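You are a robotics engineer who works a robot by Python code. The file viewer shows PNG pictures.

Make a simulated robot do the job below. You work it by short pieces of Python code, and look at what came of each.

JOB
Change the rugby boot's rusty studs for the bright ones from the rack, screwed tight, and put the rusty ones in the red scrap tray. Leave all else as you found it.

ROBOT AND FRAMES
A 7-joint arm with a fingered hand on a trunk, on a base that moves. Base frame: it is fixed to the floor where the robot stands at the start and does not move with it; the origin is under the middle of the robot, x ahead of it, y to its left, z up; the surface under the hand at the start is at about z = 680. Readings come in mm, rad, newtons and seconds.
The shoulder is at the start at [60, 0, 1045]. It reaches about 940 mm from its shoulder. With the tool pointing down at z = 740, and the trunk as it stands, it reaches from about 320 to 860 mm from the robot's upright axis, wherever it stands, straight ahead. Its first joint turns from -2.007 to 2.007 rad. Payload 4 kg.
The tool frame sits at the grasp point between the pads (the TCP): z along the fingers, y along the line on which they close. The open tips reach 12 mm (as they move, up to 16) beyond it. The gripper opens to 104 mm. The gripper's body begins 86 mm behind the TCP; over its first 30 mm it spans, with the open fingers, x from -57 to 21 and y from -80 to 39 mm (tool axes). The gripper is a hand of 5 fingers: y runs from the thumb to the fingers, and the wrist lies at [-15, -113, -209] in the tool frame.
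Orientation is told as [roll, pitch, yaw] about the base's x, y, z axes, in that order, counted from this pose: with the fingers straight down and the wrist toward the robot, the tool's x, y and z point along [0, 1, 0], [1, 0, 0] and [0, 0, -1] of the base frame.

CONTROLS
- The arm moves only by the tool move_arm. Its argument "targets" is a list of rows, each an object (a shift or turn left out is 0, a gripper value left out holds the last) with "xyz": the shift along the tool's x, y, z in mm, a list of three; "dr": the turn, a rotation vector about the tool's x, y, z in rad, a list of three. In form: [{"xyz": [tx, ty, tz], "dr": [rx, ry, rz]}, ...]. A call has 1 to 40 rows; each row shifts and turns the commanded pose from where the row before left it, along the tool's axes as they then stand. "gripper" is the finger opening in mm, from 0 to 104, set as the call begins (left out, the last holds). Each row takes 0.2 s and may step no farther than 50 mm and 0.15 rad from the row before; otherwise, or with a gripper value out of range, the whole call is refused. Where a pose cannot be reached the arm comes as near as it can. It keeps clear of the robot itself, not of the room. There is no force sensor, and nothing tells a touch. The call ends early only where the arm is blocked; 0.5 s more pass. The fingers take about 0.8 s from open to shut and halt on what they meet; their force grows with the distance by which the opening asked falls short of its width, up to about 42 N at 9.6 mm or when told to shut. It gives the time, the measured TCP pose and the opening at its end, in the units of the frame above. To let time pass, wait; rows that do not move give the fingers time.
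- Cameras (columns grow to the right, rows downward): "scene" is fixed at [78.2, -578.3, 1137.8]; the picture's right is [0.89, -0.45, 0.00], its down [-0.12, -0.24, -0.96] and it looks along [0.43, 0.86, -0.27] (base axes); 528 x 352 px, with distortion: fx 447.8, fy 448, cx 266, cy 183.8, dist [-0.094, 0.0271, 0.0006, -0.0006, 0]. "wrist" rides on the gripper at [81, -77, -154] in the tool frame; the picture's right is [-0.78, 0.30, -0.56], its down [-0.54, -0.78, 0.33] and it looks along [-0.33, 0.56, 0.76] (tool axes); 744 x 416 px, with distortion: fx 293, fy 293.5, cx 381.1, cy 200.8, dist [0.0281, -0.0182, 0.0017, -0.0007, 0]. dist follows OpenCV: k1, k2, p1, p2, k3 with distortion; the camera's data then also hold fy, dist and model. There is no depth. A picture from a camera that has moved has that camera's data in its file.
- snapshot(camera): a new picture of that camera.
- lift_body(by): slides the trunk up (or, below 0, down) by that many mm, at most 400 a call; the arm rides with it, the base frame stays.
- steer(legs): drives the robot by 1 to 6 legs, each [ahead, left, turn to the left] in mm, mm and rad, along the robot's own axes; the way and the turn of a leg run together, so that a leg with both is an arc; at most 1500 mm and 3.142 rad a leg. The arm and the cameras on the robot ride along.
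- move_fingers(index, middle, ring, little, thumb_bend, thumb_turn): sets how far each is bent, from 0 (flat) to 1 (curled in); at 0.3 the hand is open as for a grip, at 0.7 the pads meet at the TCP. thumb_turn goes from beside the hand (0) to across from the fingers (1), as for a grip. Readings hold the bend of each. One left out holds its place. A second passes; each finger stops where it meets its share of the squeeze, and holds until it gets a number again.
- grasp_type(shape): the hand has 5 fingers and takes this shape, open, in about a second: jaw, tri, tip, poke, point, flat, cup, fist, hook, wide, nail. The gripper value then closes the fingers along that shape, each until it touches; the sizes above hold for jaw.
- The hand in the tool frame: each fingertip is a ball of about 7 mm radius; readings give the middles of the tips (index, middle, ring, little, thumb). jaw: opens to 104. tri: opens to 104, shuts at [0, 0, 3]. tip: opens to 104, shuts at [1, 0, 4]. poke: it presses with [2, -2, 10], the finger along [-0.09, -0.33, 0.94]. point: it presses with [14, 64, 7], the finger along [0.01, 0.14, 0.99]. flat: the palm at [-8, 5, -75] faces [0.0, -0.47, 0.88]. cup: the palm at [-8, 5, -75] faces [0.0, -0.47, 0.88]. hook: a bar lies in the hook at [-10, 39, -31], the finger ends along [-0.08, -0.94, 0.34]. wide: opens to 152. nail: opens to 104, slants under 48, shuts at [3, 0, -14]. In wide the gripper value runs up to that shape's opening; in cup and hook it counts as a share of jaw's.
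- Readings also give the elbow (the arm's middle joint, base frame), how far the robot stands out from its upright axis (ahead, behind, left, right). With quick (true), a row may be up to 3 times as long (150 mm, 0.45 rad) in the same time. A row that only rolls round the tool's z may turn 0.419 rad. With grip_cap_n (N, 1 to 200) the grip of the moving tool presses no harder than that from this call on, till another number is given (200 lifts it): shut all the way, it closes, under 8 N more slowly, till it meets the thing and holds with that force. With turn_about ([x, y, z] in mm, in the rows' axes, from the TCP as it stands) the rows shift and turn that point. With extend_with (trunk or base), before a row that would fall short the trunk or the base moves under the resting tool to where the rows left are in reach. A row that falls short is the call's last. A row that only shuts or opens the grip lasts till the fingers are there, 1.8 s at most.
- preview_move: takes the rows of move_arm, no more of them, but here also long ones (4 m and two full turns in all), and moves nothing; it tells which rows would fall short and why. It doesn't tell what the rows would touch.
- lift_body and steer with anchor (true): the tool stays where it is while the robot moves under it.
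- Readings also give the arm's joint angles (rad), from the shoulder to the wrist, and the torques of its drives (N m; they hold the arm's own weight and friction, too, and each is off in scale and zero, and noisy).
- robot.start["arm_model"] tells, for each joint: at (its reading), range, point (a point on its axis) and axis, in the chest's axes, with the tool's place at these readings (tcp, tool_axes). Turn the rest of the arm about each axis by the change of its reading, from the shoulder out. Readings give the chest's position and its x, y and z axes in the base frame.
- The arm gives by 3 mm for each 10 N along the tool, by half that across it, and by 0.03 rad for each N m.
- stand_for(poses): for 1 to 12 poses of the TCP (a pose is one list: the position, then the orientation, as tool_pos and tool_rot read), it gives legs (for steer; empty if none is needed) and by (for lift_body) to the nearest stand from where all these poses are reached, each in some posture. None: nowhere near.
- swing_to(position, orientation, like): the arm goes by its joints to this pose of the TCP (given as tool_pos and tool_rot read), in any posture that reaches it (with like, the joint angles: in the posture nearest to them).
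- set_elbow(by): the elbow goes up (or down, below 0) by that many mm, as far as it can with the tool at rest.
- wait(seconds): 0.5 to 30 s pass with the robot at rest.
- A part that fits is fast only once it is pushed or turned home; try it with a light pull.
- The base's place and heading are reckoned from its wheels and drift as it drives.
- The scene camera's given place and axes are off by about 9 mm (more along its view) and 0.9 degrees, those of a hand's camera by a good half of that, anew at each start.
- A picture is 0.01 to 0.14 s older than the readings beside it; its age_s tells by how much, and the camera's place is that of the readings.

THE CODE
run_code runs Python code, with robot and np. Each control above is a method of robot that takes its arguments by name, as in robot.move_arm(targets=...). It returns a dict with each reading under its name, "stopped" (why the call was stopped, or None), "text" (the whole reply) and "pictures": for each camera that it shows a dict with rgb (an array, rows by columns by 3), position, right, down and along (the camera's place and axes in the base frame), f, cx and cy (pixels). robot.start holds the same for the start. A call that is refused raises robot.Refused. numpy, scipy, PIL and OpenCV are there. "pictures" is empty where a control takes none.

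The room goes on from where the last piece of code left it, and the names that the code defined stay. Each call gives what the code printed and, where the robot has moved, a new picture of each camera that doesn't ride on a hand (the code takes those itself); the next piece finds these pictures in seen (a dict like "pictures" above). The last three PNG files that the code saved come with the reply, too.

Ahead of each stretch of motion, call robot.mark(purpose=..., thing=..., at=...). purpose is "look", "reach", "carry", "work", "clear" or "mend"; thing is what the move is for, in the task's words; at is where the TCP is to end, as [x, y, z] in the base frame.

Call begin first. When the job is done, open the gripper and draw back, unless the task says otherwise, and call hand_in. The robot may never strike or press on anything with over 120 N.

Request:
begin()

```text
The code runs in /workdir/runs/start0.
clock: 0.0
tool_pos: [549.3, 70.7, 1049.5]
tool_rot: [0.0, 0.002, 0.002]
gripper_width: 103.4
shape: jaw
bend: [0.3, 0.3, 0.3, 0.3, 0.3, 0.97]
fingertips: [[5.5, 57.9, 3.0], [-11.7, 59.0, 3.9], [-28.4, 59.0, 0.3], [-43.2, 58.0, -19.2], [0.1, -59.2, 2.0]]
joint angles: [0.002, 0.159, 0.166, 1.798, -0.225, 0.557, 0.305]
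joint torques: [1.16, -10.4, 1.71, -7.97, -0.17, -0.77, 0.11]
elbow: [116.4, -0.9, 1390.8]
trunk travel left (down, up): [-625.0, 365.0]
robot x, y, heading: [1.1, 1.6, -0.005]
stands out: [626.0, 276.0, 276.0, 276.0]
chest position: [2.5, 1.3, 1044.3]
chest axes: [[1.0, 0.0, -0.0011], [0.0, 1.0, -0.0008], [0.0011, 0.0008, 1.0]]
at 0 s; pictures: scene
```

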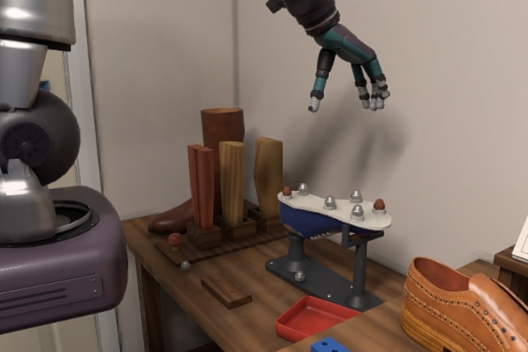

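```python
from PIL import Image
import numpy as np
print(robot.start.keys())
print(robot.start['arm_model'])
s=robot.snapshot(camera='scene'); w=robot.snapshot(camera='wrist')
print(s.keys()); print(s['text']); print(w['text'])
for k,v in w['pictures']['wrist'].items():
    if k!='rgb': print(k,v)
Image.fromarray(s['pictures']['scene']['rgb']).resize((1584,1056),Image.LANCZOS).save('s0.png')
Image.fromarray(w['pictures']['wrist']['rgb']).resize((1488,832),Image.LANCZOS).save('w0.png')
```

```text
dict_keys(['stopped', 'text', 'clock', 'tool_pos', 'tool_rot', 'gripper_width', 'shape', 'bend', 'fingertips', 'joint angles', 'joint torques', 'elbow', 'trunk travel left (down, up)', 'robot x, y, heading', 'stands out', 'chest position', 'chest axes', 'pictures', 'arm_model'])
{'at': [0.00227, 0.1597, 0.16616, 1.79839, -0.22532, 0.55589, 0.30596], 'range': [[-1.95477, 1.95477], [-0.31416, 2.70526], [-2.56563, 2.56563], [0.03491, 2.6529], [-2.86234, 2.86234], [-2.00713, 2.00713], [-3.00197, 3.00197]], 'point': [[59.0, -0.7, -99.8], [58.9, -0.8, 0.2], [75.5, -0.9, 103.9], [114.2, -1.2, 345.8], [216.5, 16.6, 303.9], [433.9, 54.5, 214.8], [476.1, 54.6, 158.9]], 'axis': [[0.0011, 0.0008, -1.0], [0.0023, 1.0, 0.0008], [0.1579, -0.0011, 0.9875], [-0.1609, 0.9866, 0.0269], [0.9135, 0.1592, -0.3743], [-0.2403, 0.9537, -0.1809], [0.6027, 0.0006, -0.798]], 'slides': [False, False, False, False, False, False, False], 'tcp': [547.6, 69.7, 5.7], 'tool_axes': [[0.0, 1.0, 0.0007], [1.0, 0.0, 0.0011], [0.0011, 0.0007, -1.0]]}
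dict_keys(['stopped', 'text', 'taken', 'pictures'])
taken
taken
position [ 472.8  153.5 1202.5]
right [ 0.2959 -0.7761  0.5568]
down [-0.7775 -0.5343 -0.3316]
along [ 0.5548 -0.3348 -0.7616]
f 293.0
cx 381.1
cy 200.8
fy 293.5
dist [ 0.0281 -0.0182  0.0017 -0.0007  0.    ]
model radial
age_s 0.025
at 0 s; pictures: s0.png, w0.png
```

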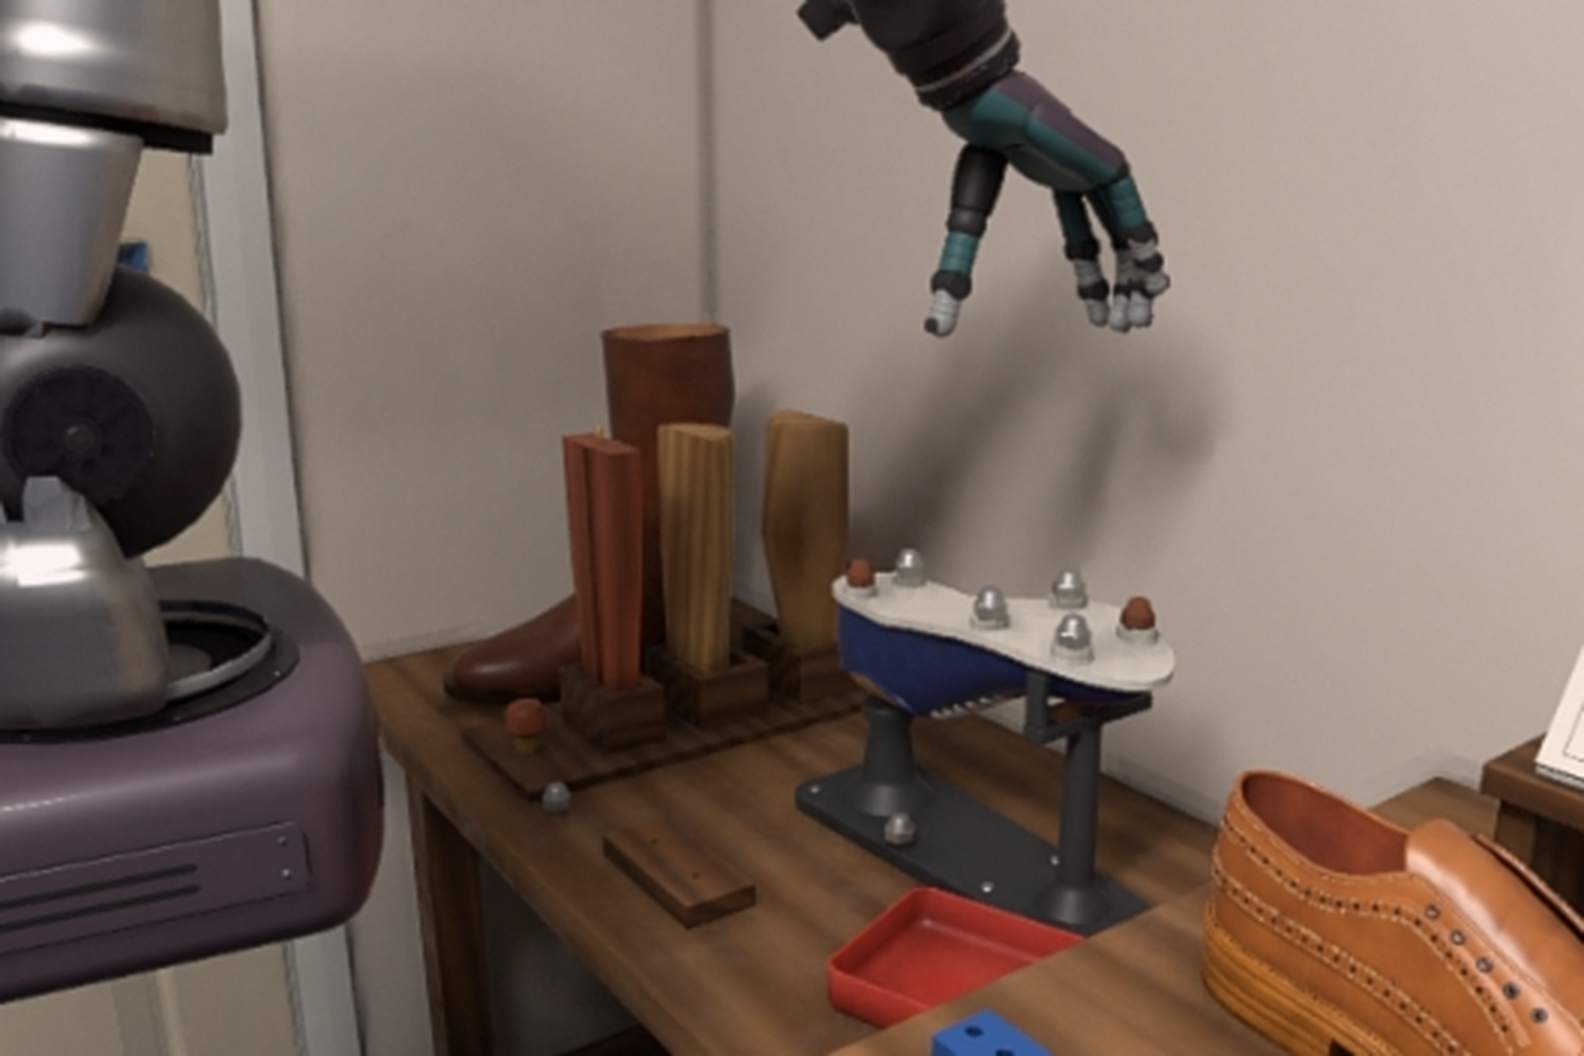

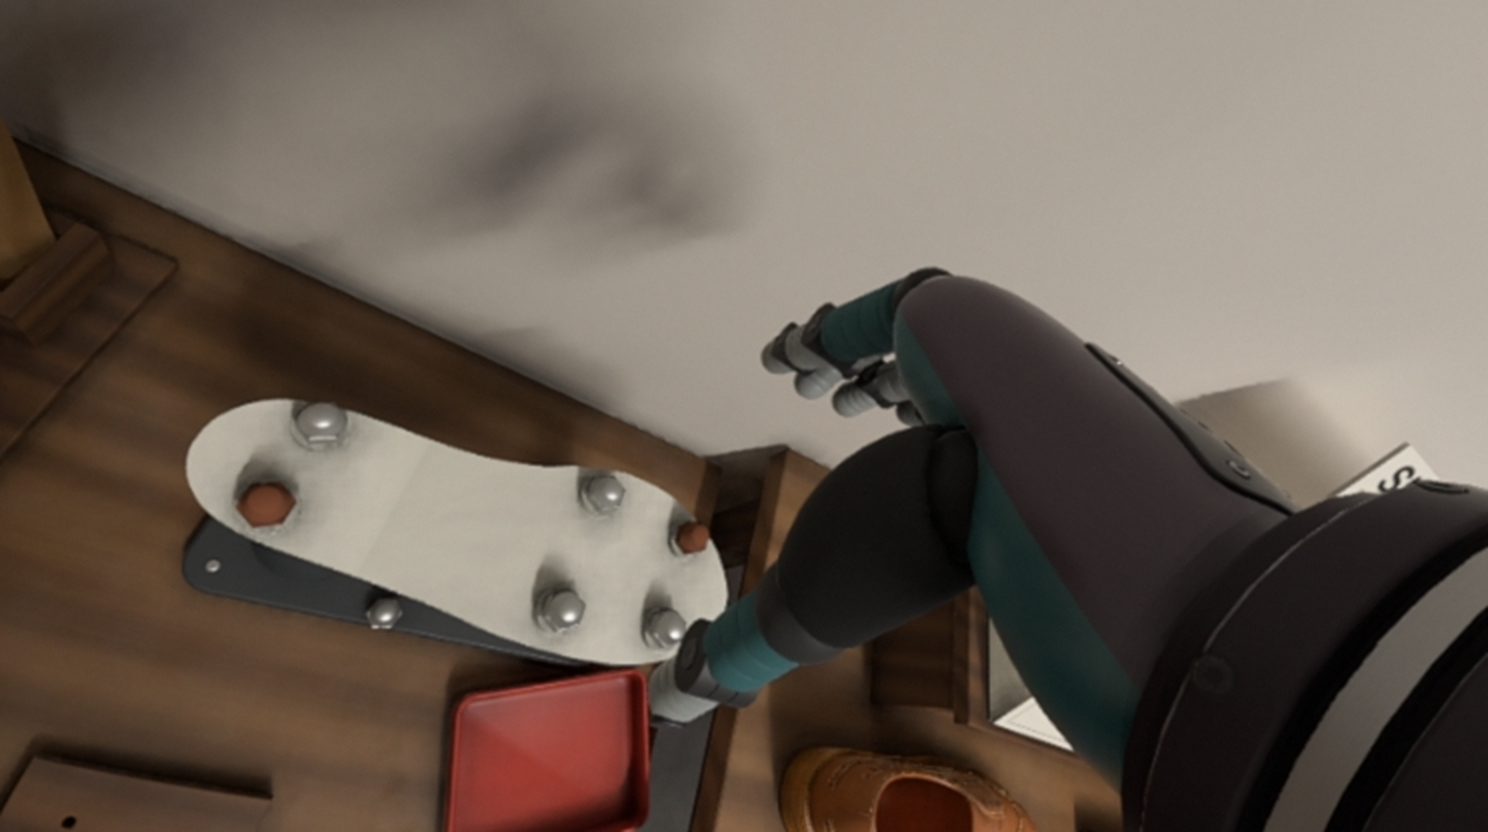

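```python
import cv2
S0=s['pictures']['scene']; W0=w['pictures']['wrist']
def ray(c,u,v):
    K=np.array([[c['f'],0,c['cx']],[0,c.get('fy',c['f']),c['cy']],[0,0,1.]])
    p=cv2.undistortPoints(np.array([[[u,v]]],float),K,np.array(c['dist'],float))[0,0]
    d=np.array(c['right'])*p[0]+np.array(c['down'])*p[1]+np.array(c['along'])
    return np.array(c['position'],float),d/np.linalg.norm(d)
def proj(c,P):
    K=np.array([[c['f'],0,c['cx']],[0,c.get('fy',c['f']),c['cy']],[0,0,1.]])
    R=np.array([c['right'],c['down'],c['along']],float)
    Q=(np.atleast_2d(P)-np.array(c['position']))@R.T
    return cv2.projectPoints(Q.reshape(-1,1,3),np.zeros(3),np.zeros(3),K,np.array(c['dist'],float))[0].reshape(-1,2)
def tri(*rays):
    A=np.zeros((3,3));b=np.zeros(3)
    for o,d in rays:
        M=np.eye(3)-np.outer(d,d);A+=M;b+=M@o
    P=np.linalg.solve(A,b)
    return P,[float(np.linalg.norm(np.cross(P-o,d))) for o,d in rays]
def atz(c,u,v,z):
    o,d=ray(c,u,v);return o+d*(z-o[2])/d[2]
def crop(c,x0,y0,x1,y1,k,name,gain=1.0):
    im=c['rgb'] if isinstance(c,dict) else c
    a=np.clip(im[y0:y1,x0:x1].astype(float)*gain,0,255).astype(np.uint8)
    Image.fromarray(a).resize(((x1-x0)*k,(y1-y0)*k),Image.BICUBIC).save(name)
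np.set_printoptions(precision=1,suppress=True)
pairs={'rustyheel':((860,573),(265,503)),'bheel':((909,565),(321,423)),'b3':((990,605),(561,609)),'b4':((1068,585),(604,492)),'b5':((1072,635),(665,628)),'rustytoe':((1137,612),(691,537)),'loose':((899,828),(384,612)),'hole':((696,875),(69,822)),'screw':((814,790),(212,566))}
for k,(a,b) in pairs.items():
    print(k,*tri(ray(S0,(a[0]+.5)/3-.5,(a[1]+.5)/3-.5),ray(W0,(b[0]+.5)/2-.5,(b[1]+.5)/2-.5)))
crop(S0,140,210,340,352,7,'a.png',1.4)
crop(S0,260,170,410,290,9,'b.png',1.2)
crop(W0,80,180,380,380,5,'c.png',1.2)
```

```text
rustyheel [520.7 210.  872.7] [3.16236972261717, 3.16236972261715]
bheel [562.3 214.3 871.7] [4.199073967324134, 4.199073967324258]
b3 [532.5  73.7 884.9] [6.290825080746637, 6.2908250807467585]
b4 [597.1  81.2 885.6] [7.463683901984834, 7.4636839019848304]
b5 [548.   13.7 880.2] [7.588764277965955, 7.5887642779660665]
rustytoe [601.   20.  883.4] [8.786996667488372, 8.786996667488218]
loose [513.4 140.2 708.8] [4.41263845531651, 4.4126384553165865]
hole [376.2 209.7 677.5] [18.156201321467375, 18.156201321467243]
screw [500.4 239.7 698.4] [3.250736143170317, 3.2507361431704074]
at 0 s; pictures: a.png, b.png, c.png
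```

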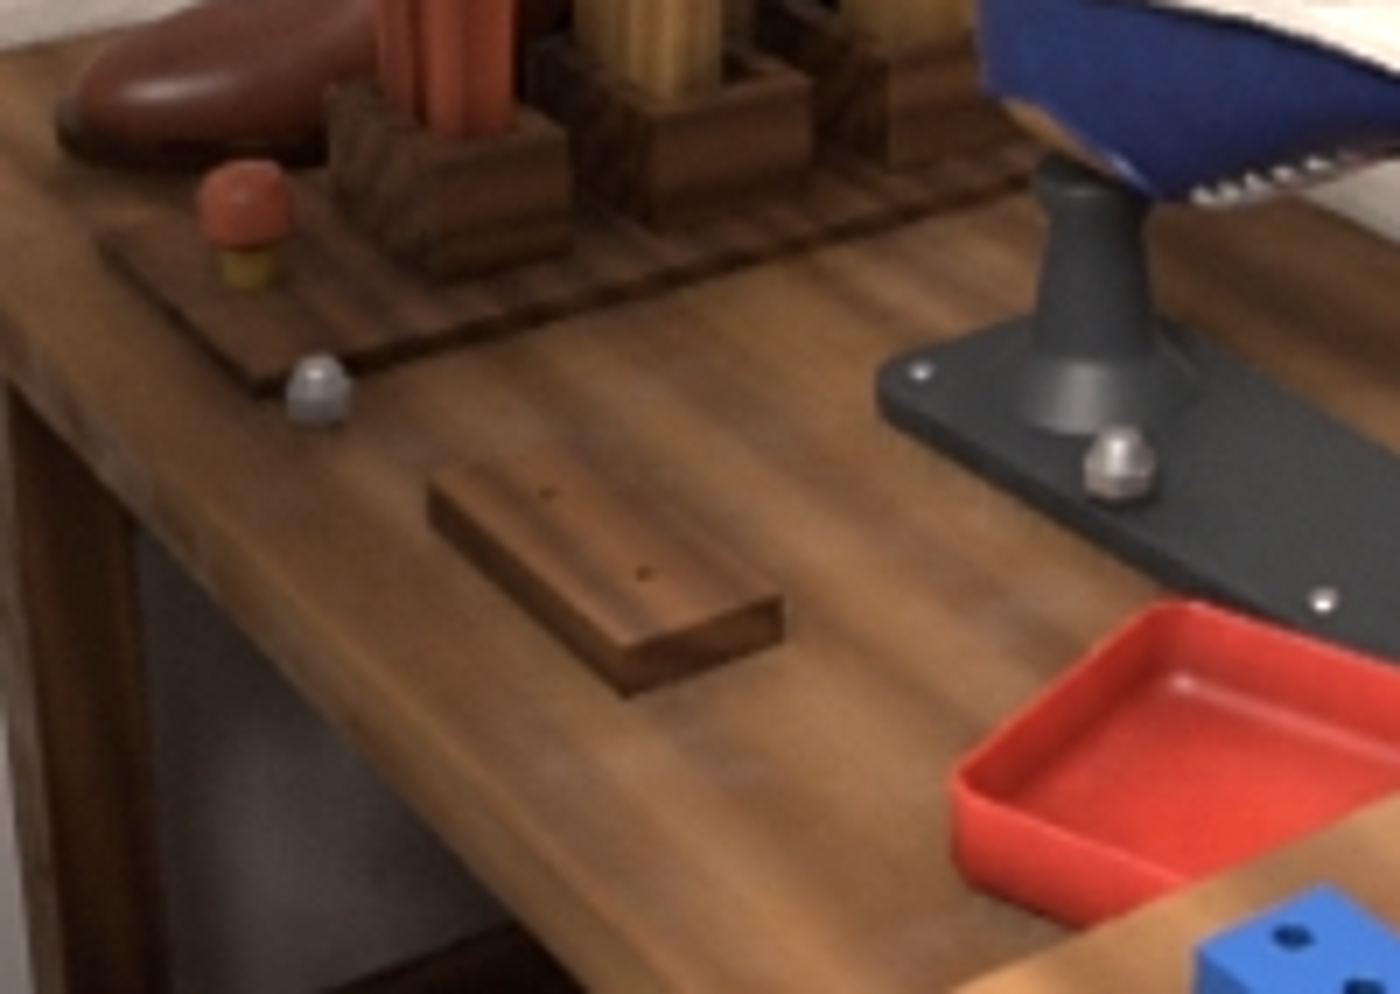

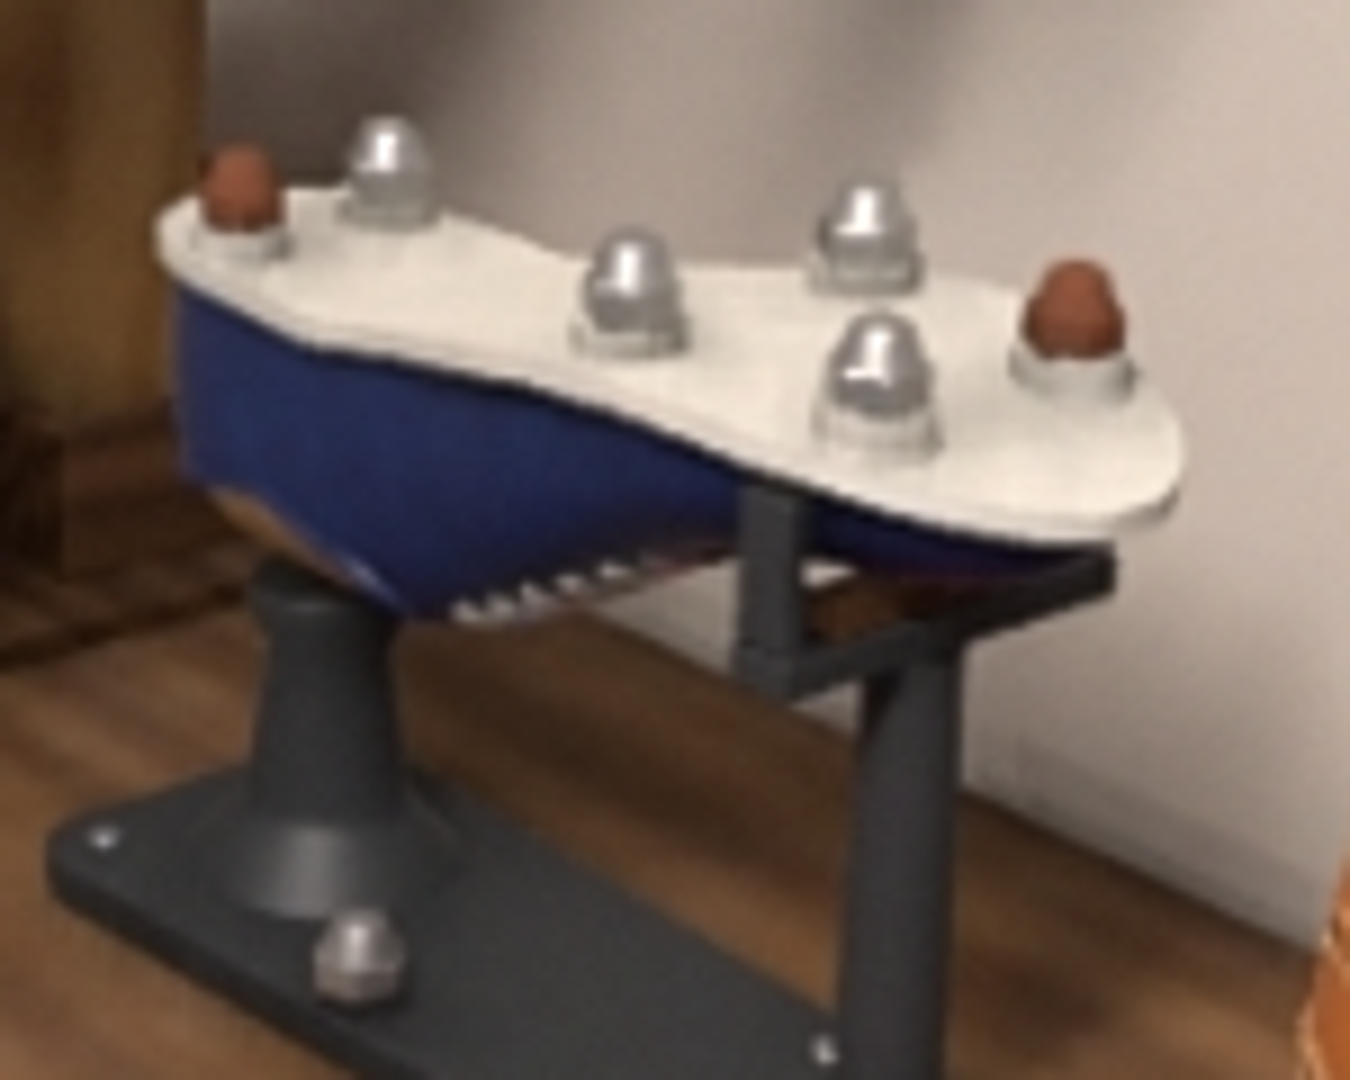

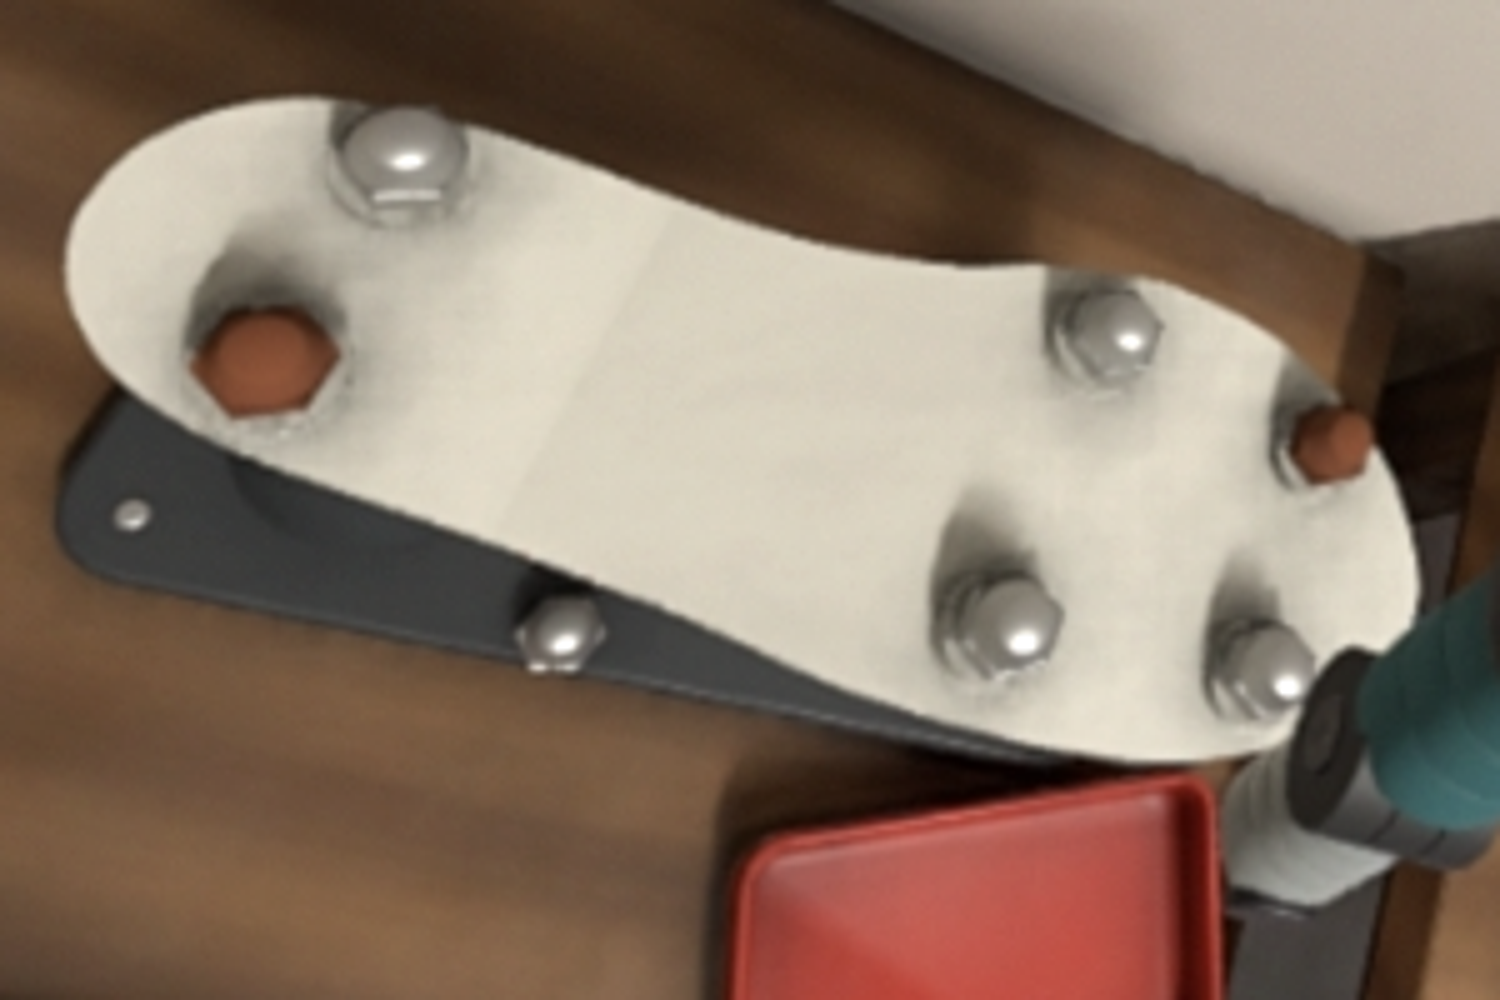

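```python
def cropL(c,x0,y0,x1,y1,k,gain=1.0):
    im=c['rgb'] if isinstance(c,dict) else c
    a=np.clip(im[y0:y1,x0:x1].astype(float)*gain,0,255).astype(np.uint8)
    return Image.fromarray(a).resize(((x1-x0)*k,(y1-y0)*k),Image.LANCZOS)
def sheet(ims,name):
    W=sum(i.width for i in ims);H=max(i.height for i in ims)
    o=Image.new('RGB',(W,H));x=0
    for i in ims:o.paste(i,(x,0));x+=i.width
    o.save(name)
sheet([cropL(S0,170,250,200,282,16,1.5),cropL(S0,285,260,315,292,16,1.5),cropL(W0,176,290,208,322,16,1.3)],'a.png')
for n,(u,v) in {'looseL':(185,268),'looseP':(299.5,279),'rackc1':(201,279),'rackc2':(229.5,308.5),'rackc3':(251.5,301),'tray1':(277,331),'trayfar':(308,304)}.items():
    print(n,atz(S0,u,v,680))
for n,(u,v) in {'tableedgeL':(125,225),'tableedge2':(205,352),'wall1':(370,260),'wall2':(400,275)}.items():
    print(n,atz(S0,u,v,680))
for n,(u,v) in {'wall':(10,68),'wall2':(200,160),'wall3':(350,227),'tray':(228,350),'tray2':(322,336),'tray3':(324,410),'rack':(17,378),'rack2':(135,398)}.items():
    print(n,atz(W0,u,v,680),atz(W0,u,v,700))
```

```text
looseL [332.5 336.6 680. ]
looseP [539.3 173.  680. ]
rackc1 [347.9 269.2 680. ]
rackc2 [357.4 129.6 680. ]
rackc3 [407.  136.1 680. ]
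tray1 [403.5  22.7 680. ]
trayfar [500.5  75.7 680. ]
tableedgeL [257.7 683.  680. ]
tableedge2 [270.   22.6 680. ]
wall1 [738.3 178.2 680. ]
wall2 [747.4  85.3 680. ]
wall [684.3 510.7 680. ] [676.2 497.  700. ]
wall2 [710.7 259.6 680. ] [701.6 255.5 700. ]
wall3 [751.9 -31.  680. ] [741.2 -23.9 700. ]
tray [478.1  66.5 680. ] [477.9  69.8 700. ]
tray2 [544.5 -62.6 680. ] [541.7 -54.3 700. ]
tray3 [ 449.7 -112.7  680. ] [ 450.6 -102.5  700. ]
rack [382.2 252.4 680. ] [385.7 248.6 700. ]
rack2 [398.5 137.2 680. ] [401.3 137.8 700. ]
at 0 s; pictures: a.png
```

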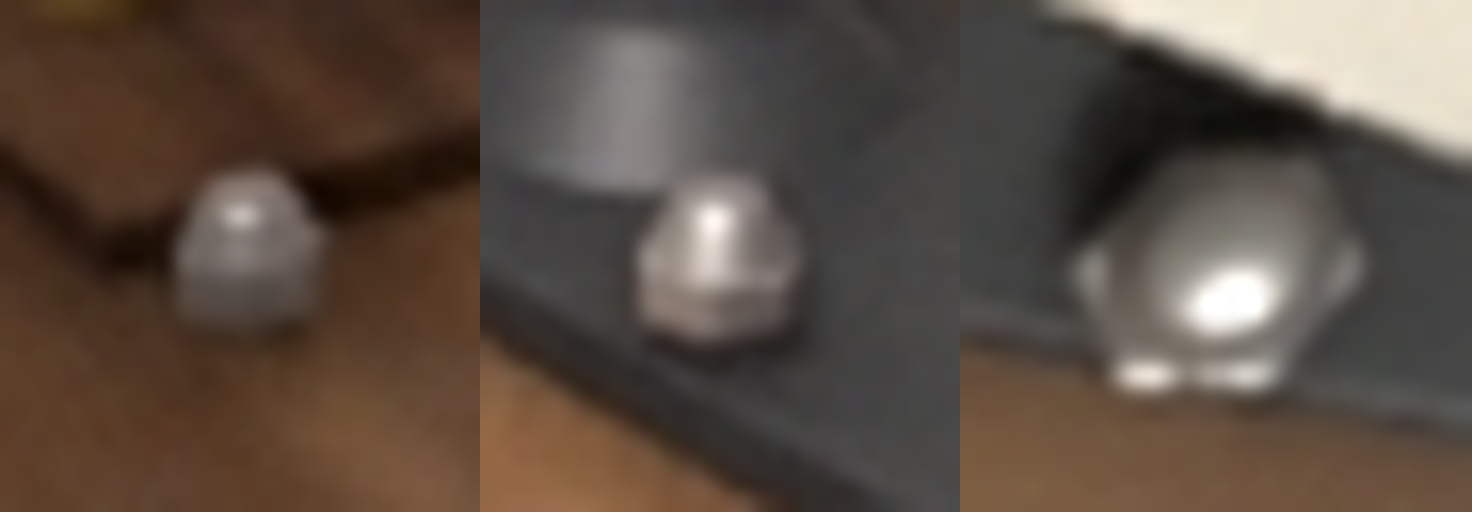

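```python
from scipy.spatial.transform import Rotation as Rot
from PIL import ImageDraw
R0=np.array([[0,1,0],[1,0,0],[0,0,-1.]]).T
def Rof(rpy): return Rot.from_euler('xyz',rpy).as_matrix()@R0
def rpyof(R): return Rot.from_matrix(R@R0.T).as_euler('xyz')
st=robot.start
def tipsW(r): return np.array(r['tool_pos'])+np.array(r['fingertips'])@Rof(r['tool_rot']).T
def overlay(c,pts,box,k,rad=None,gain=1.2,col=(0,255,0)):
    x0,y0,x1,y1=box
    im=cropL(c,x0,y0,x1,y1,k,gain);d=ImageDraw.Draw(im)
    pts=np.atleast_2d(pts)
    for P,(u,v) in zip(pts,proj(c,pts)):
        X=(u+.5-x0)*k;Y=(v+.5-y0)*k
        d.line([X-4,Y,X+4,Y],fill=col);d.line([X,Y-4,X,Y+4],fill=col)
        if rad:
            rr=rad*c['f']/((P-c['position'])@np.array(c['along']))*k
            d.ellipse([X-rr,Y-rr,X+rr,Y+rr],outline=col)
    return im
T=tipsW(st)
overlay(S0,T,(295,60,405,125),12,7).save('a.png')
overlay(W0,T,(300,130,500,390),5,7).save('b.png')
print(S0['position'],S0['right'],S0['down'],S0['along'])
def rowsto(p0,Ra,p1,Rb):
    return {'xyz':list(Ra.T@(np.array(p1)-p0)),'dr':list(Rot.from_matrix(Ra.T@Rb).as_rotvec())}
p0=np.array(st['tool_pos']);Ra=Rof(st['tool_rot'])
for P in ([520,210,880],[601,20,885]):
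  for sg in (1,-1):
    rows=[rowsto(p0,Ra,P,Rof([0,0,0]))]+[{'dr':[0,0,sg*0.2]}]*18
    r=robot.preview_move(targets=rows)
    print(P,sg,r['text'])
print(r.keys())
```

```text
[  78.2 -578.3 1137.8] [ 0.9 -0.5  0. ] [-0.1 -0.2 -1. ] [ 0.4  0.9 -0.3]
[520, 210, 880] 1 would fall short: row 17, 18, 19 (row 17: joint 6, 7 at its end (1 is at the shoulder); short by 2.0 mm and 0.157 rad; another posture of the arm reaches the last pose; with extend_with the robot looks for a place from which the rows are in reach)
fingertips at the last pose, as now bent (base frame): [[465.0, 230.0, 877.0], [472.0, 246.0, 876.0], [480.0, 261.0, 880.0], [488.0, 274.0, 899.0], [573.0, 184.0, 878.0]]
[520, 210, 880] -1 every row is in reach
fingertips at the last pose, as now bent (base frame): [[471.0, 179.0, 877.0], [462.0, 194.0, 876.0], [455.0, 209.0, 880.0], [450.0, 223.0, 899.0], [573.0, 236.0, 878.0]]
[601, 20, 885] 1 would fall short: row 18, 19 (row 18: joint 6, 7 at its end (1 is at the shoulder); short by 1.0 mm and 0.192 rad; another posture of the arm reaches the last pose; with extend_with the robot looks for a place from which the rows are in reach)
fingertips at the last pose, as now bent (base frame): [[546.0, 40.0, 882.0], [553.0, 56.0, 881.0], [560.0, 71.0, 885.0], [569.0, 84.0, 904.0], [653.0, -7.0, 884.0]]
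[601, 20, 885] -1 would fall short: row 19 (row 19: joint 6, 7 at its end (1 is at the shoulder); short by 2.0 mm and 0.209 rad; another posture of the arm reaches the last pose; with extend_with the robot looks for a place from which the rows are in reach)
fingertips at the last pose, as now bent (base frame): [[551.0, -11.0, 882.0], [543.0, 4.0, 881.0], [535.0, 19.0, 885.0], [530.0, 33.0, 904.0], [654.0, 46.0, 884.0]]
dict_keys(['stopped', 'text', 'would fall short', 'fingertips at the last pose, as now bent (base frame)', 'pictures'])
at 0 s; pictures: scene, a.png, b.png
```

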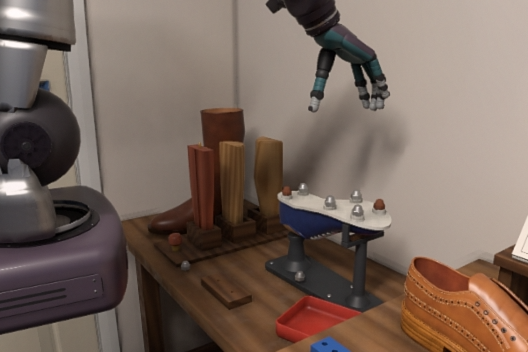

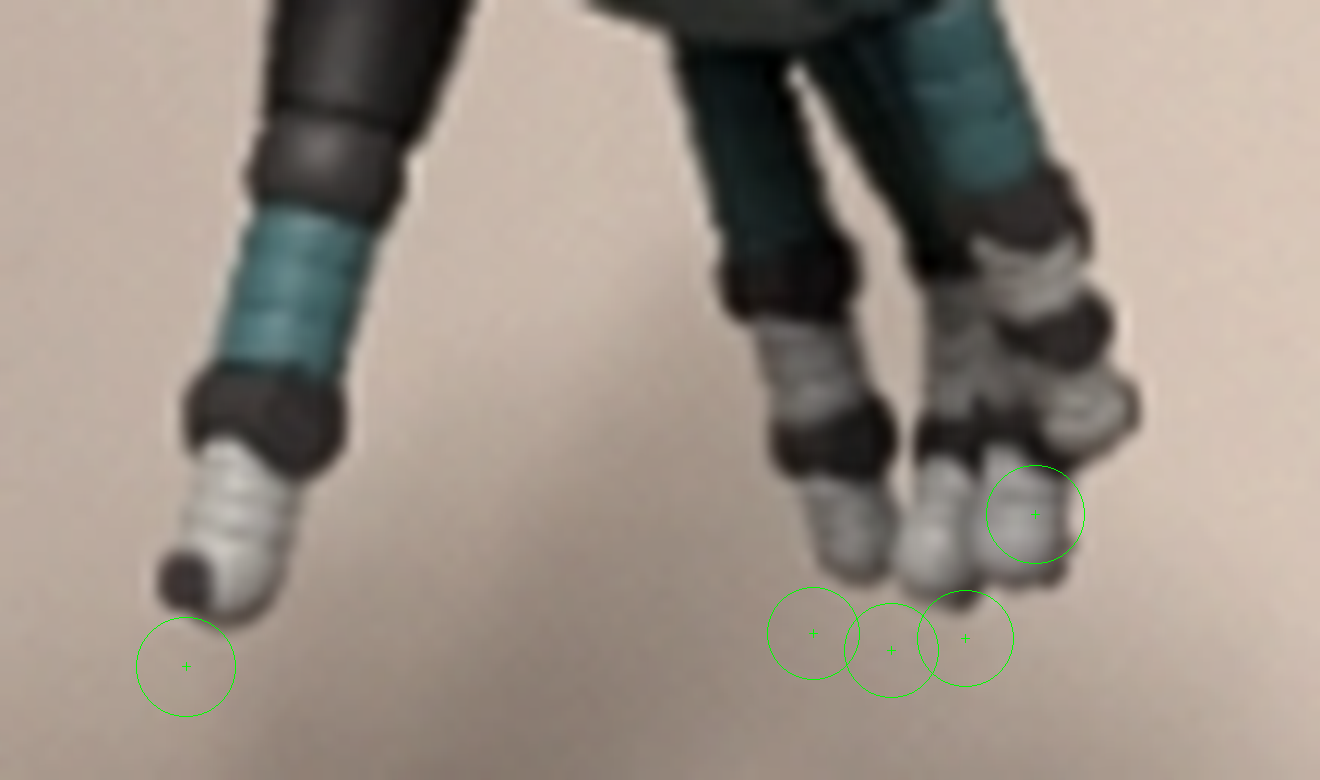

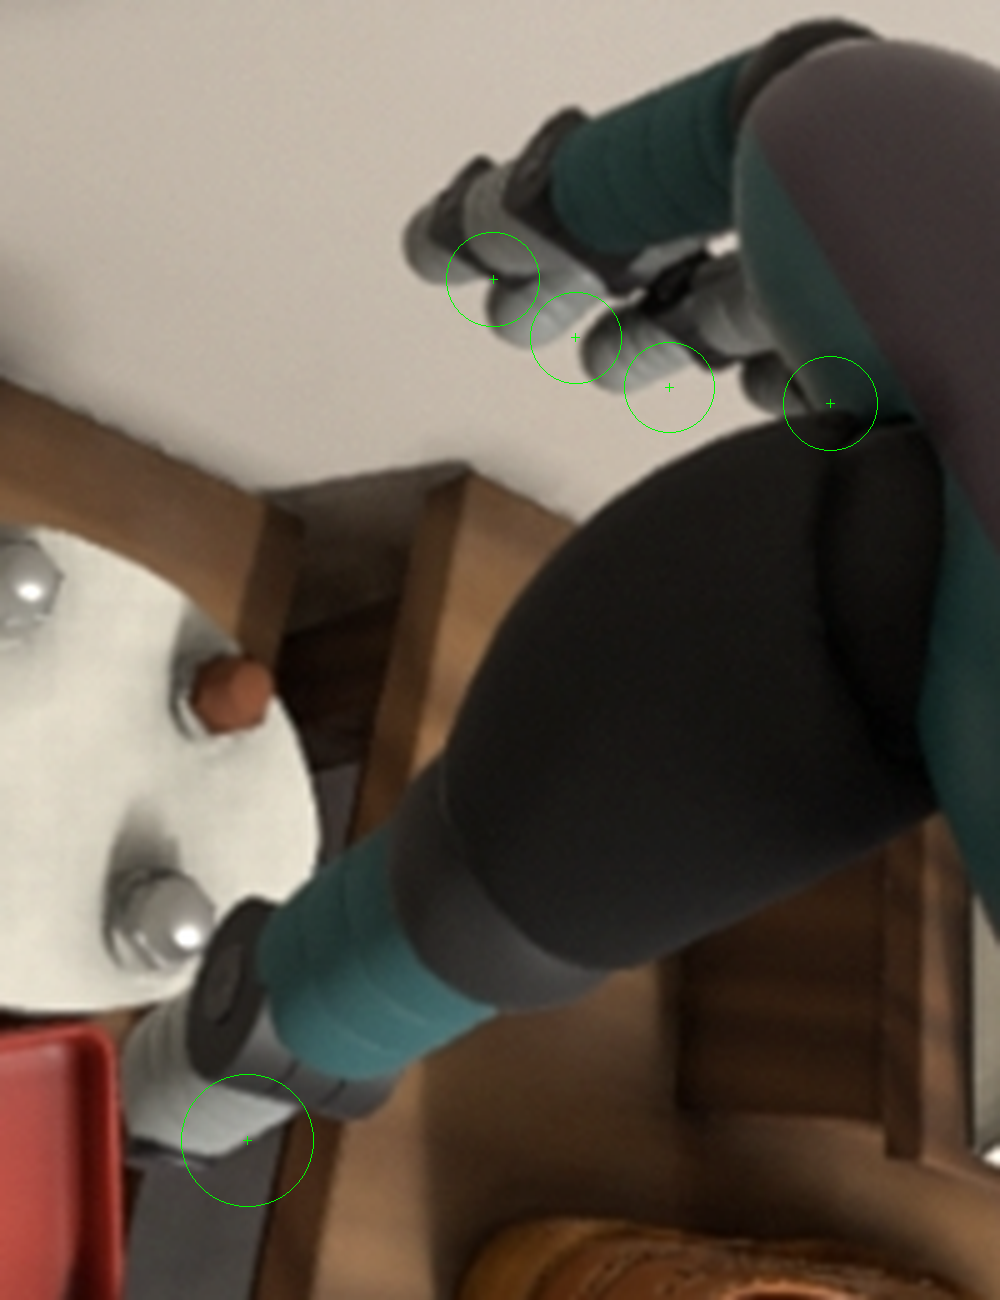

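```python
from scipy.optimize import least_squares
np.set_printoptions(precision=2,suppress=True)
# views: name -> dict(cam, kind, tool pose)
views={}
def addview(n,c,kind,r):
    views[n]=dict(c=c,kind=kind,p=np.array(r['tool_pos'],float),R=Rof(r['tool_rot']),tips=np.array(r['fingertips'],float))
addview('S0',S0,'s',st);addview('W0',W0,'w',st)
cal={'s':np.zeros(6),'w':np.zeros(6)}
def fix(c,kind,x=None):
    x=cal[kind] if x is None else x
    R=np.array([c['right'],c['down'],c['along']],float).T
    U,_,Vt=np.linalg.svd(R);R=U@Vt
    R2=R@Rot.from_rotvec(x[3:]).as_matrix()
    d=dict(c);d['position']=np.array(c['position'])+R@x[:3];d['right'],d['down'],d['along']=R2.T
    return d
def V(n): return fix(views[n]['c'],views[n]['kind'])
def uncrop(X,Y,x0,y0,k): return ((X+.5)/k-.5+x0,(Y+.5)/k-.5+y0)
obs=[];tipobs=[]
for i,xy in enumerate([(850,535),(937,553),(1015,540),(1085,410),(232,575)]): tipobs.append(('S0',i,uncrop(*xy,295,60,12),0.7))
for i,xy in enumerate([(447,240),(528,303),(624,347),(785,370),(185,1095)]): tipobs.append(('W0',i,uncrop(*xy,300,130,5),1.0 if i<3 else 2.5))
# stud middles (about the top of the hexagon)
for n,a,b in [('rh',(243,192),(265,362)),('bh',(388,170),(404,157)),('b3',(632,283),(1010,625)),('b4',(866,225),(1114,332)),('b5',(880,368),(1270,672)),('rt',(1075,315),(1331,446)),('lp',(360,958),(561,632)),('sc1',(103,838),(132,516))]:
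    obs.append(('S0',n,uncrop(*a,260,170,9),0.6));obs.append(('W0',n,uncrop(*b,80,180,5),0.7))
obs.append(('S0','h1',uncrop(546,493,140,210,7),0.5));obs.append(('W0','h1',uncrop(69,822,0,0,2),0.7))
PT={}
def BA(verbose=True,extra=None):
    names=sorted({o[1] for o in obs if sum(q[1]==o[1] for q in obs)>1})
    for n in names:
        if n not in PT: PT[n]=tri(*[ray(V(o[0]),*o[2]) for o in obs if o[1]==n])[0]
    def res(x,show=False):
        cs={k:fix(v['c'],v['kind'],x[:6] if v['kind']=='s' else x[6:12]) for k,v in views.items()}
        P={n:x[12+3*i:15+3*i] for i,n in enumerate(names)}
        r=[x[:3]/7,x[3:6]/0.011,x[6:9]/4,x[9:12]/0.007]
        for vn,n,uv,sg in obs:
            if n in P:
                e=proj(cs[vn],P[n])[0]-uv;r.append(e/sg)
                if show and np.linalg.norm(e)>2*sg:print('  res',vn,n,e)
        for vn,i,uv,sg in tipobs:
            v=views[vn];e=proj(cs[vn],v['p']+v['R']@v['tips'][i])[0]-uv;r.append(e/sg)
            if show and np.linalg.norm(e)>2*sg:print('  tip',vn,i,e)
        if extra: r.append(np.array(extra(P)))
        return np.concatenate(r)
    x0=np.concatenate([cal['s'],cal['w']]+[PT[n] for n in names])
    so=least_squares(res,x0,loss='soft_l1',x_scale='jac');x=so.x
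    cal['s']=x[:6];cal['w']=x[6:12]
    C=np.sqrt(np.diag(np.linalg.inv(so.jac.T@so.jac)))
    for i,n in enumerate(names):
        PT[n]=x[12+3*i:15+3*i]
        if verbose:print(n,PT[n],C[12+3*i:15+3*i])
    print('s',x[:3],np.degrees(x[3:6]),'w',x[6:9],np.degrees(x[9:12]),C[6:9],'cost',so.cost);res(x,True)
BA()
for n,(u,v) in {'looseL':(185.3,268.5),'rackc1':(201,284),'rackc2':(229.5,308.5),'rackc3':(251.5,301),'tray1':(277,333),'board':(177,266),'board2':(285,237),'wall1':(370,258),'wall2':(400,275),'edge':(205,352),'edge2':(140,262)}.items():
    print(n,atz(V('S0'),u,v,680))
for n,(u,v) in {'wall':(10,68),'wall2':(200,160),'wall3':(350,227),'tray':(228,350),'tray2':(322,336),'tray3':(324,410),'rack':(17,378),'rack2':(135,398),'board':(88,131)}.items():
    print(n,atz(V('W0'),u,v,680),atz(V('W0'),u,v,700))
```

```text
b3 [525.72  64.45 877.16] [1.56 1.55 2.15]
b4 [591.31  73.41 877.12] [1.66 1.48 2.18]
b5 [540.56   4.46 875.  ] [1.61 1.7  2.06]
bh [559.33 210.58 857.78] [2.08 2.16 3.19]
h1 [358.09 208.16 691.16] [3.07 3.42 5.01]
lp [506.36 132.45 699.65] [2.65 2.77 4.45]
rh [516.01 204.71 860.  ] [1.93 2.1  3.1 ]
rt [594.13  11.16 874.96] [1.73 1.67 2.1 ]
sc1 [494.13 233.74 688.66] [2.86 3.41 5.26]
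s [-9.63  5.23  8.3 ] [-0.52  0.27  0.31] w [ 6.88  4.97 -0.85] [-0.16  0.03 -0.23] [1.41 1.64 2.11] cost 7.100700814797357
looseL [320.48 310.55 680.  ]
rackc1 [328.12 227.84 680.  ]
rackc2 [344.19 114.42 680.  ]
rackc3 [392.06 119.82 680.  ]
tray1 [385.76   5.7  680.  ]
board [307.54 330.89 680.  ]
board2 [604.08 364.94 680.  ]
wall1 [716.53 162.68 680.  ]
wall2 [718.52  65.42 680.  ]
edge [259.28  12.75 680.  ]
edge2 [237.16 389.01 680.  ]
wall [680.18 502.13 680.  ] [672.2  488.56 700.  ]
wall2 [707.39 250.74 680.  ] [698.37 246.75 700.  ]
wall3 [749.52 -41.02 680.  ] [738.89 -33.91 700.  ]
tray [474.24  56.49 680.  ] [474.1   59.89 700.  ]
tray2 [541.23 -73.38 680.  ] [538.54 -65.03 700.  ]
tray3 [ 445.88 -124.25  680.  ] [ 446.81 -113.97  700.  ]
rack [377.61 243.3  680.  ] [381.14 239.58 700.  ]
rack2 [394.02 127.5  680.  ] [396.94 128.2  700.  ]
board [658.03 381.97 680.  ] [650.89 372.98 700.  ]
at 0 s; pictures: none, as the robot has not moved
```

```python
cmd={'p':np.array([549.5,70.5,1049.8]),'R':Rof([0,0,0])}
last={}
def Ry(deg,pitch=0,roll=0): return Rof(np.radians([roll,pitch,deg]))
def mkrows(wps,p=None,R=None,ds=40,da=0.14):
    p=cmd['p'].copy() if p is None else p;R=cmd['R'].copy() if R is None else R;rows=[]
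    for wp in wps:
        q=np.array(wp[0],float);Q=wp[1];d_s=wp[2] if len(wp)>2 else ds
        rv=Rot.from_matrix(R.T@Q).as_rotvec()
        n=max(1,int(np.ceil(max(np.linalg.norm(q-p)/d_s,np.linalg.norm(rv)/da)-1e-6)))
        dp=(q-p)/n;dR=Rot.from_rotvec(rv/n).as_matrix()
        for i in range(n):
            rows.append({'xyz':[float(a) for a in R.T@dp],'dr':[float(a) for a in rv/n]});R=R@dR;p=p+dp
    return rows,p,R
def rep(r):
    last['r']=r
    Rm=Rof(r['tool_rot']);e=Rot.from_matrix(Rm@cmd['R'].T).as_rotvec()
    print('t',r['clock'],'stop',r['stopped'],'pos',np.array(r['tool_pos']),'dpos',np.array(r['tool_pos'])-cmd['p'],'rot',np.degrees(r['tool_rot']),'drot(mrad)',(e*1000).round(0),'w',r['gripper_width'])
def go(wps,ds=40,da=0.14,**kw):
    rows,p,R=mkrows(wps,ds=ds,da=da)
    r=robot.move_arm(targets=rows,**kw);cmd['p']=p;cmd['R']=R;rep(r)
    if r['stopped']:print(r['text'])
    return r
def snap(n,scene=False):
    c=robot.snapshot(camera='wrist')['pictures']['wrist'];addview('W'+n,c,'w',last['r'])
    if scene:
        c2=robot.snapshot(camera='scene')['pictures']['scene'];addview('S'+n,c2,'s',last['r'])
    return c
def full(n,name,k=2,gain=1.15):
    c=views[n]['c'];h,w_=c['rgb'].shape[:2];cropL(c,0,0,w_,h,k,gain).save(name)
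robot.mark(purpose='reach',thing='rusty stud at the heel',at=[516,205,862])
r=robot.grasp_type(shape='tri');print(r['text'])
r=go([([528,160,985],Ry(-50))],gripper=36);print(r['text']);print(r['pictures'].keys())
snap('1',True);full('W1','a.png')
```

```text
clock: 0.9
tool_pos: [549.1, 71.1, 1049.8]
tool_rot: [-0.002, 0.002, 0.002]
gripper_width: 102.0
shape: tri
bend: [0.31, 0.3, 0.93, 0.92, 0.3, 0.97]
fingertips: [[8.7, 57.6, 2.7], [-9.8, 59.3, 3.6], [-24.6, -7.4, -51.8], [-36.9, -7.0, -55.8], [0.1, -59.2, 2.0]]
joint angles: [0.0, 0.159, 0.166, 1.798, -0.227, 0.559, 0.309]
joint torques: [1.15, -10.51, 1.67, -7.97, -0.17, -0.72, 0.09]
elbow: [113.7, -0.2, 1391.1]
trunk travel left (down, up): [-625.0, 365.0]
robot x, y, heading: [1.1, 1.6, -0.005]
stands out: [626.0, 276.0, 276.0, 276.0]
chest position: [2.5, 1.3, 1044.3]
chest axes: [[1.0, 0.0, -0.001], [0.0, 1.0, -0.0008], [0.001, 0.0008, 1.0]]
t 3.8 stop None pos [526.4 161.5 985.2] dpos [-1.6  1.5  0.2] rot [ -0.23   0.   -49.73] drot(mrad) [-3.  3.  5.] w 35.8
clock: 3.8
tool_pos: [526.4, 161.5, 985.2]
tool_rot: [-0.004, 0.0, -0.868]
gripper_width: 35.8
shape: tri
bend: [0.56, 0.57, 0.95, 0.96, 0.56, 1.0]
fingertips: [[7.9, 25.2, 3.9], [-7.9, 25.1, 4.2], [-24.8, -6.2, -55.7], [-36.1, -7.6, -61.6], [-0.1, -24.5, 3.2]]
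joint angles: [-0.55, 0.419, 0.01, 1.658, -0.742, 1.094, 1.789]
joint torques: [1.65, -14.04, 0.73, -6.6, -0.83, 0.15, 0.07]
elbow: [184.3, 74.7, 1364.7]
joints allow a turn about the tool's z of: [1.92, -4.363]
trunk travel left (down, up): [-625.0, 365.0]
robot x, y, heading: [1.1, 1.6, -0.005]
stands out: [573.0, 276.0, 304.0, 276.0]
chest position: [0.8, 1.9, 1045.1]
chest axes: [[1.0, 0.0, -0.0012], [0.0, 1.0, -0.0013], [0.0012, 0.0013, 1.0]]
dict_keys([])
at 4 s; pictures: scene, a.png
```

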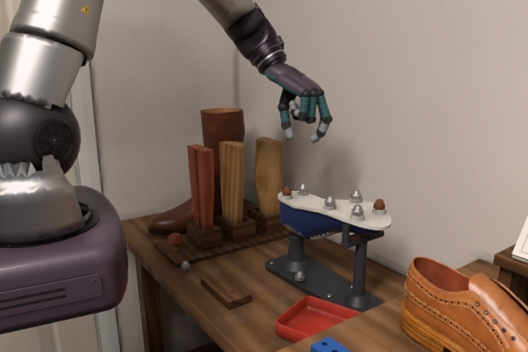

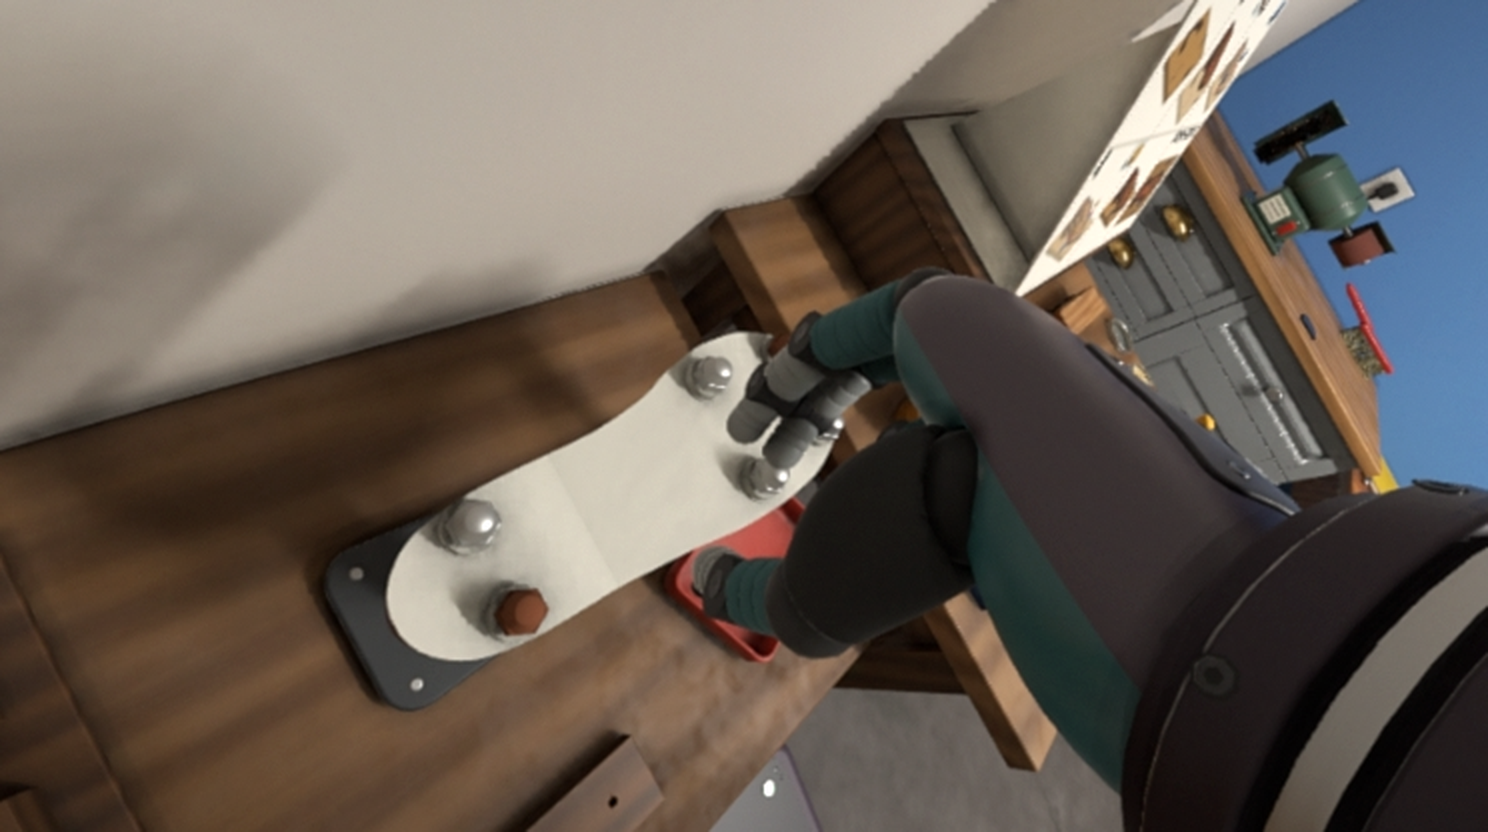

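```python
r=go([([516,205,915],Ry(-105))]);print(r['joint angles'],r['elbow'])
snap('2',True);full('W2','a.png')
crop(views['W1']['c'],150,150,440,370,5,'b.png',1.2)
```

```text
t 5.7 stop None pos [516.4 204.5 914.3] dpos [ 0.4 -0.5 -0.7] rot [   0.      0.   -105.02] drot(mrad) [ 0.  0. -0.] w 35.8
[-0.644, 0.815, -0.086, 1.23, -0.354, 1.595, 2.484] [264.3, 155.0, 1285.1]
at 6 s; pictures: scene, a.png, b.png
```

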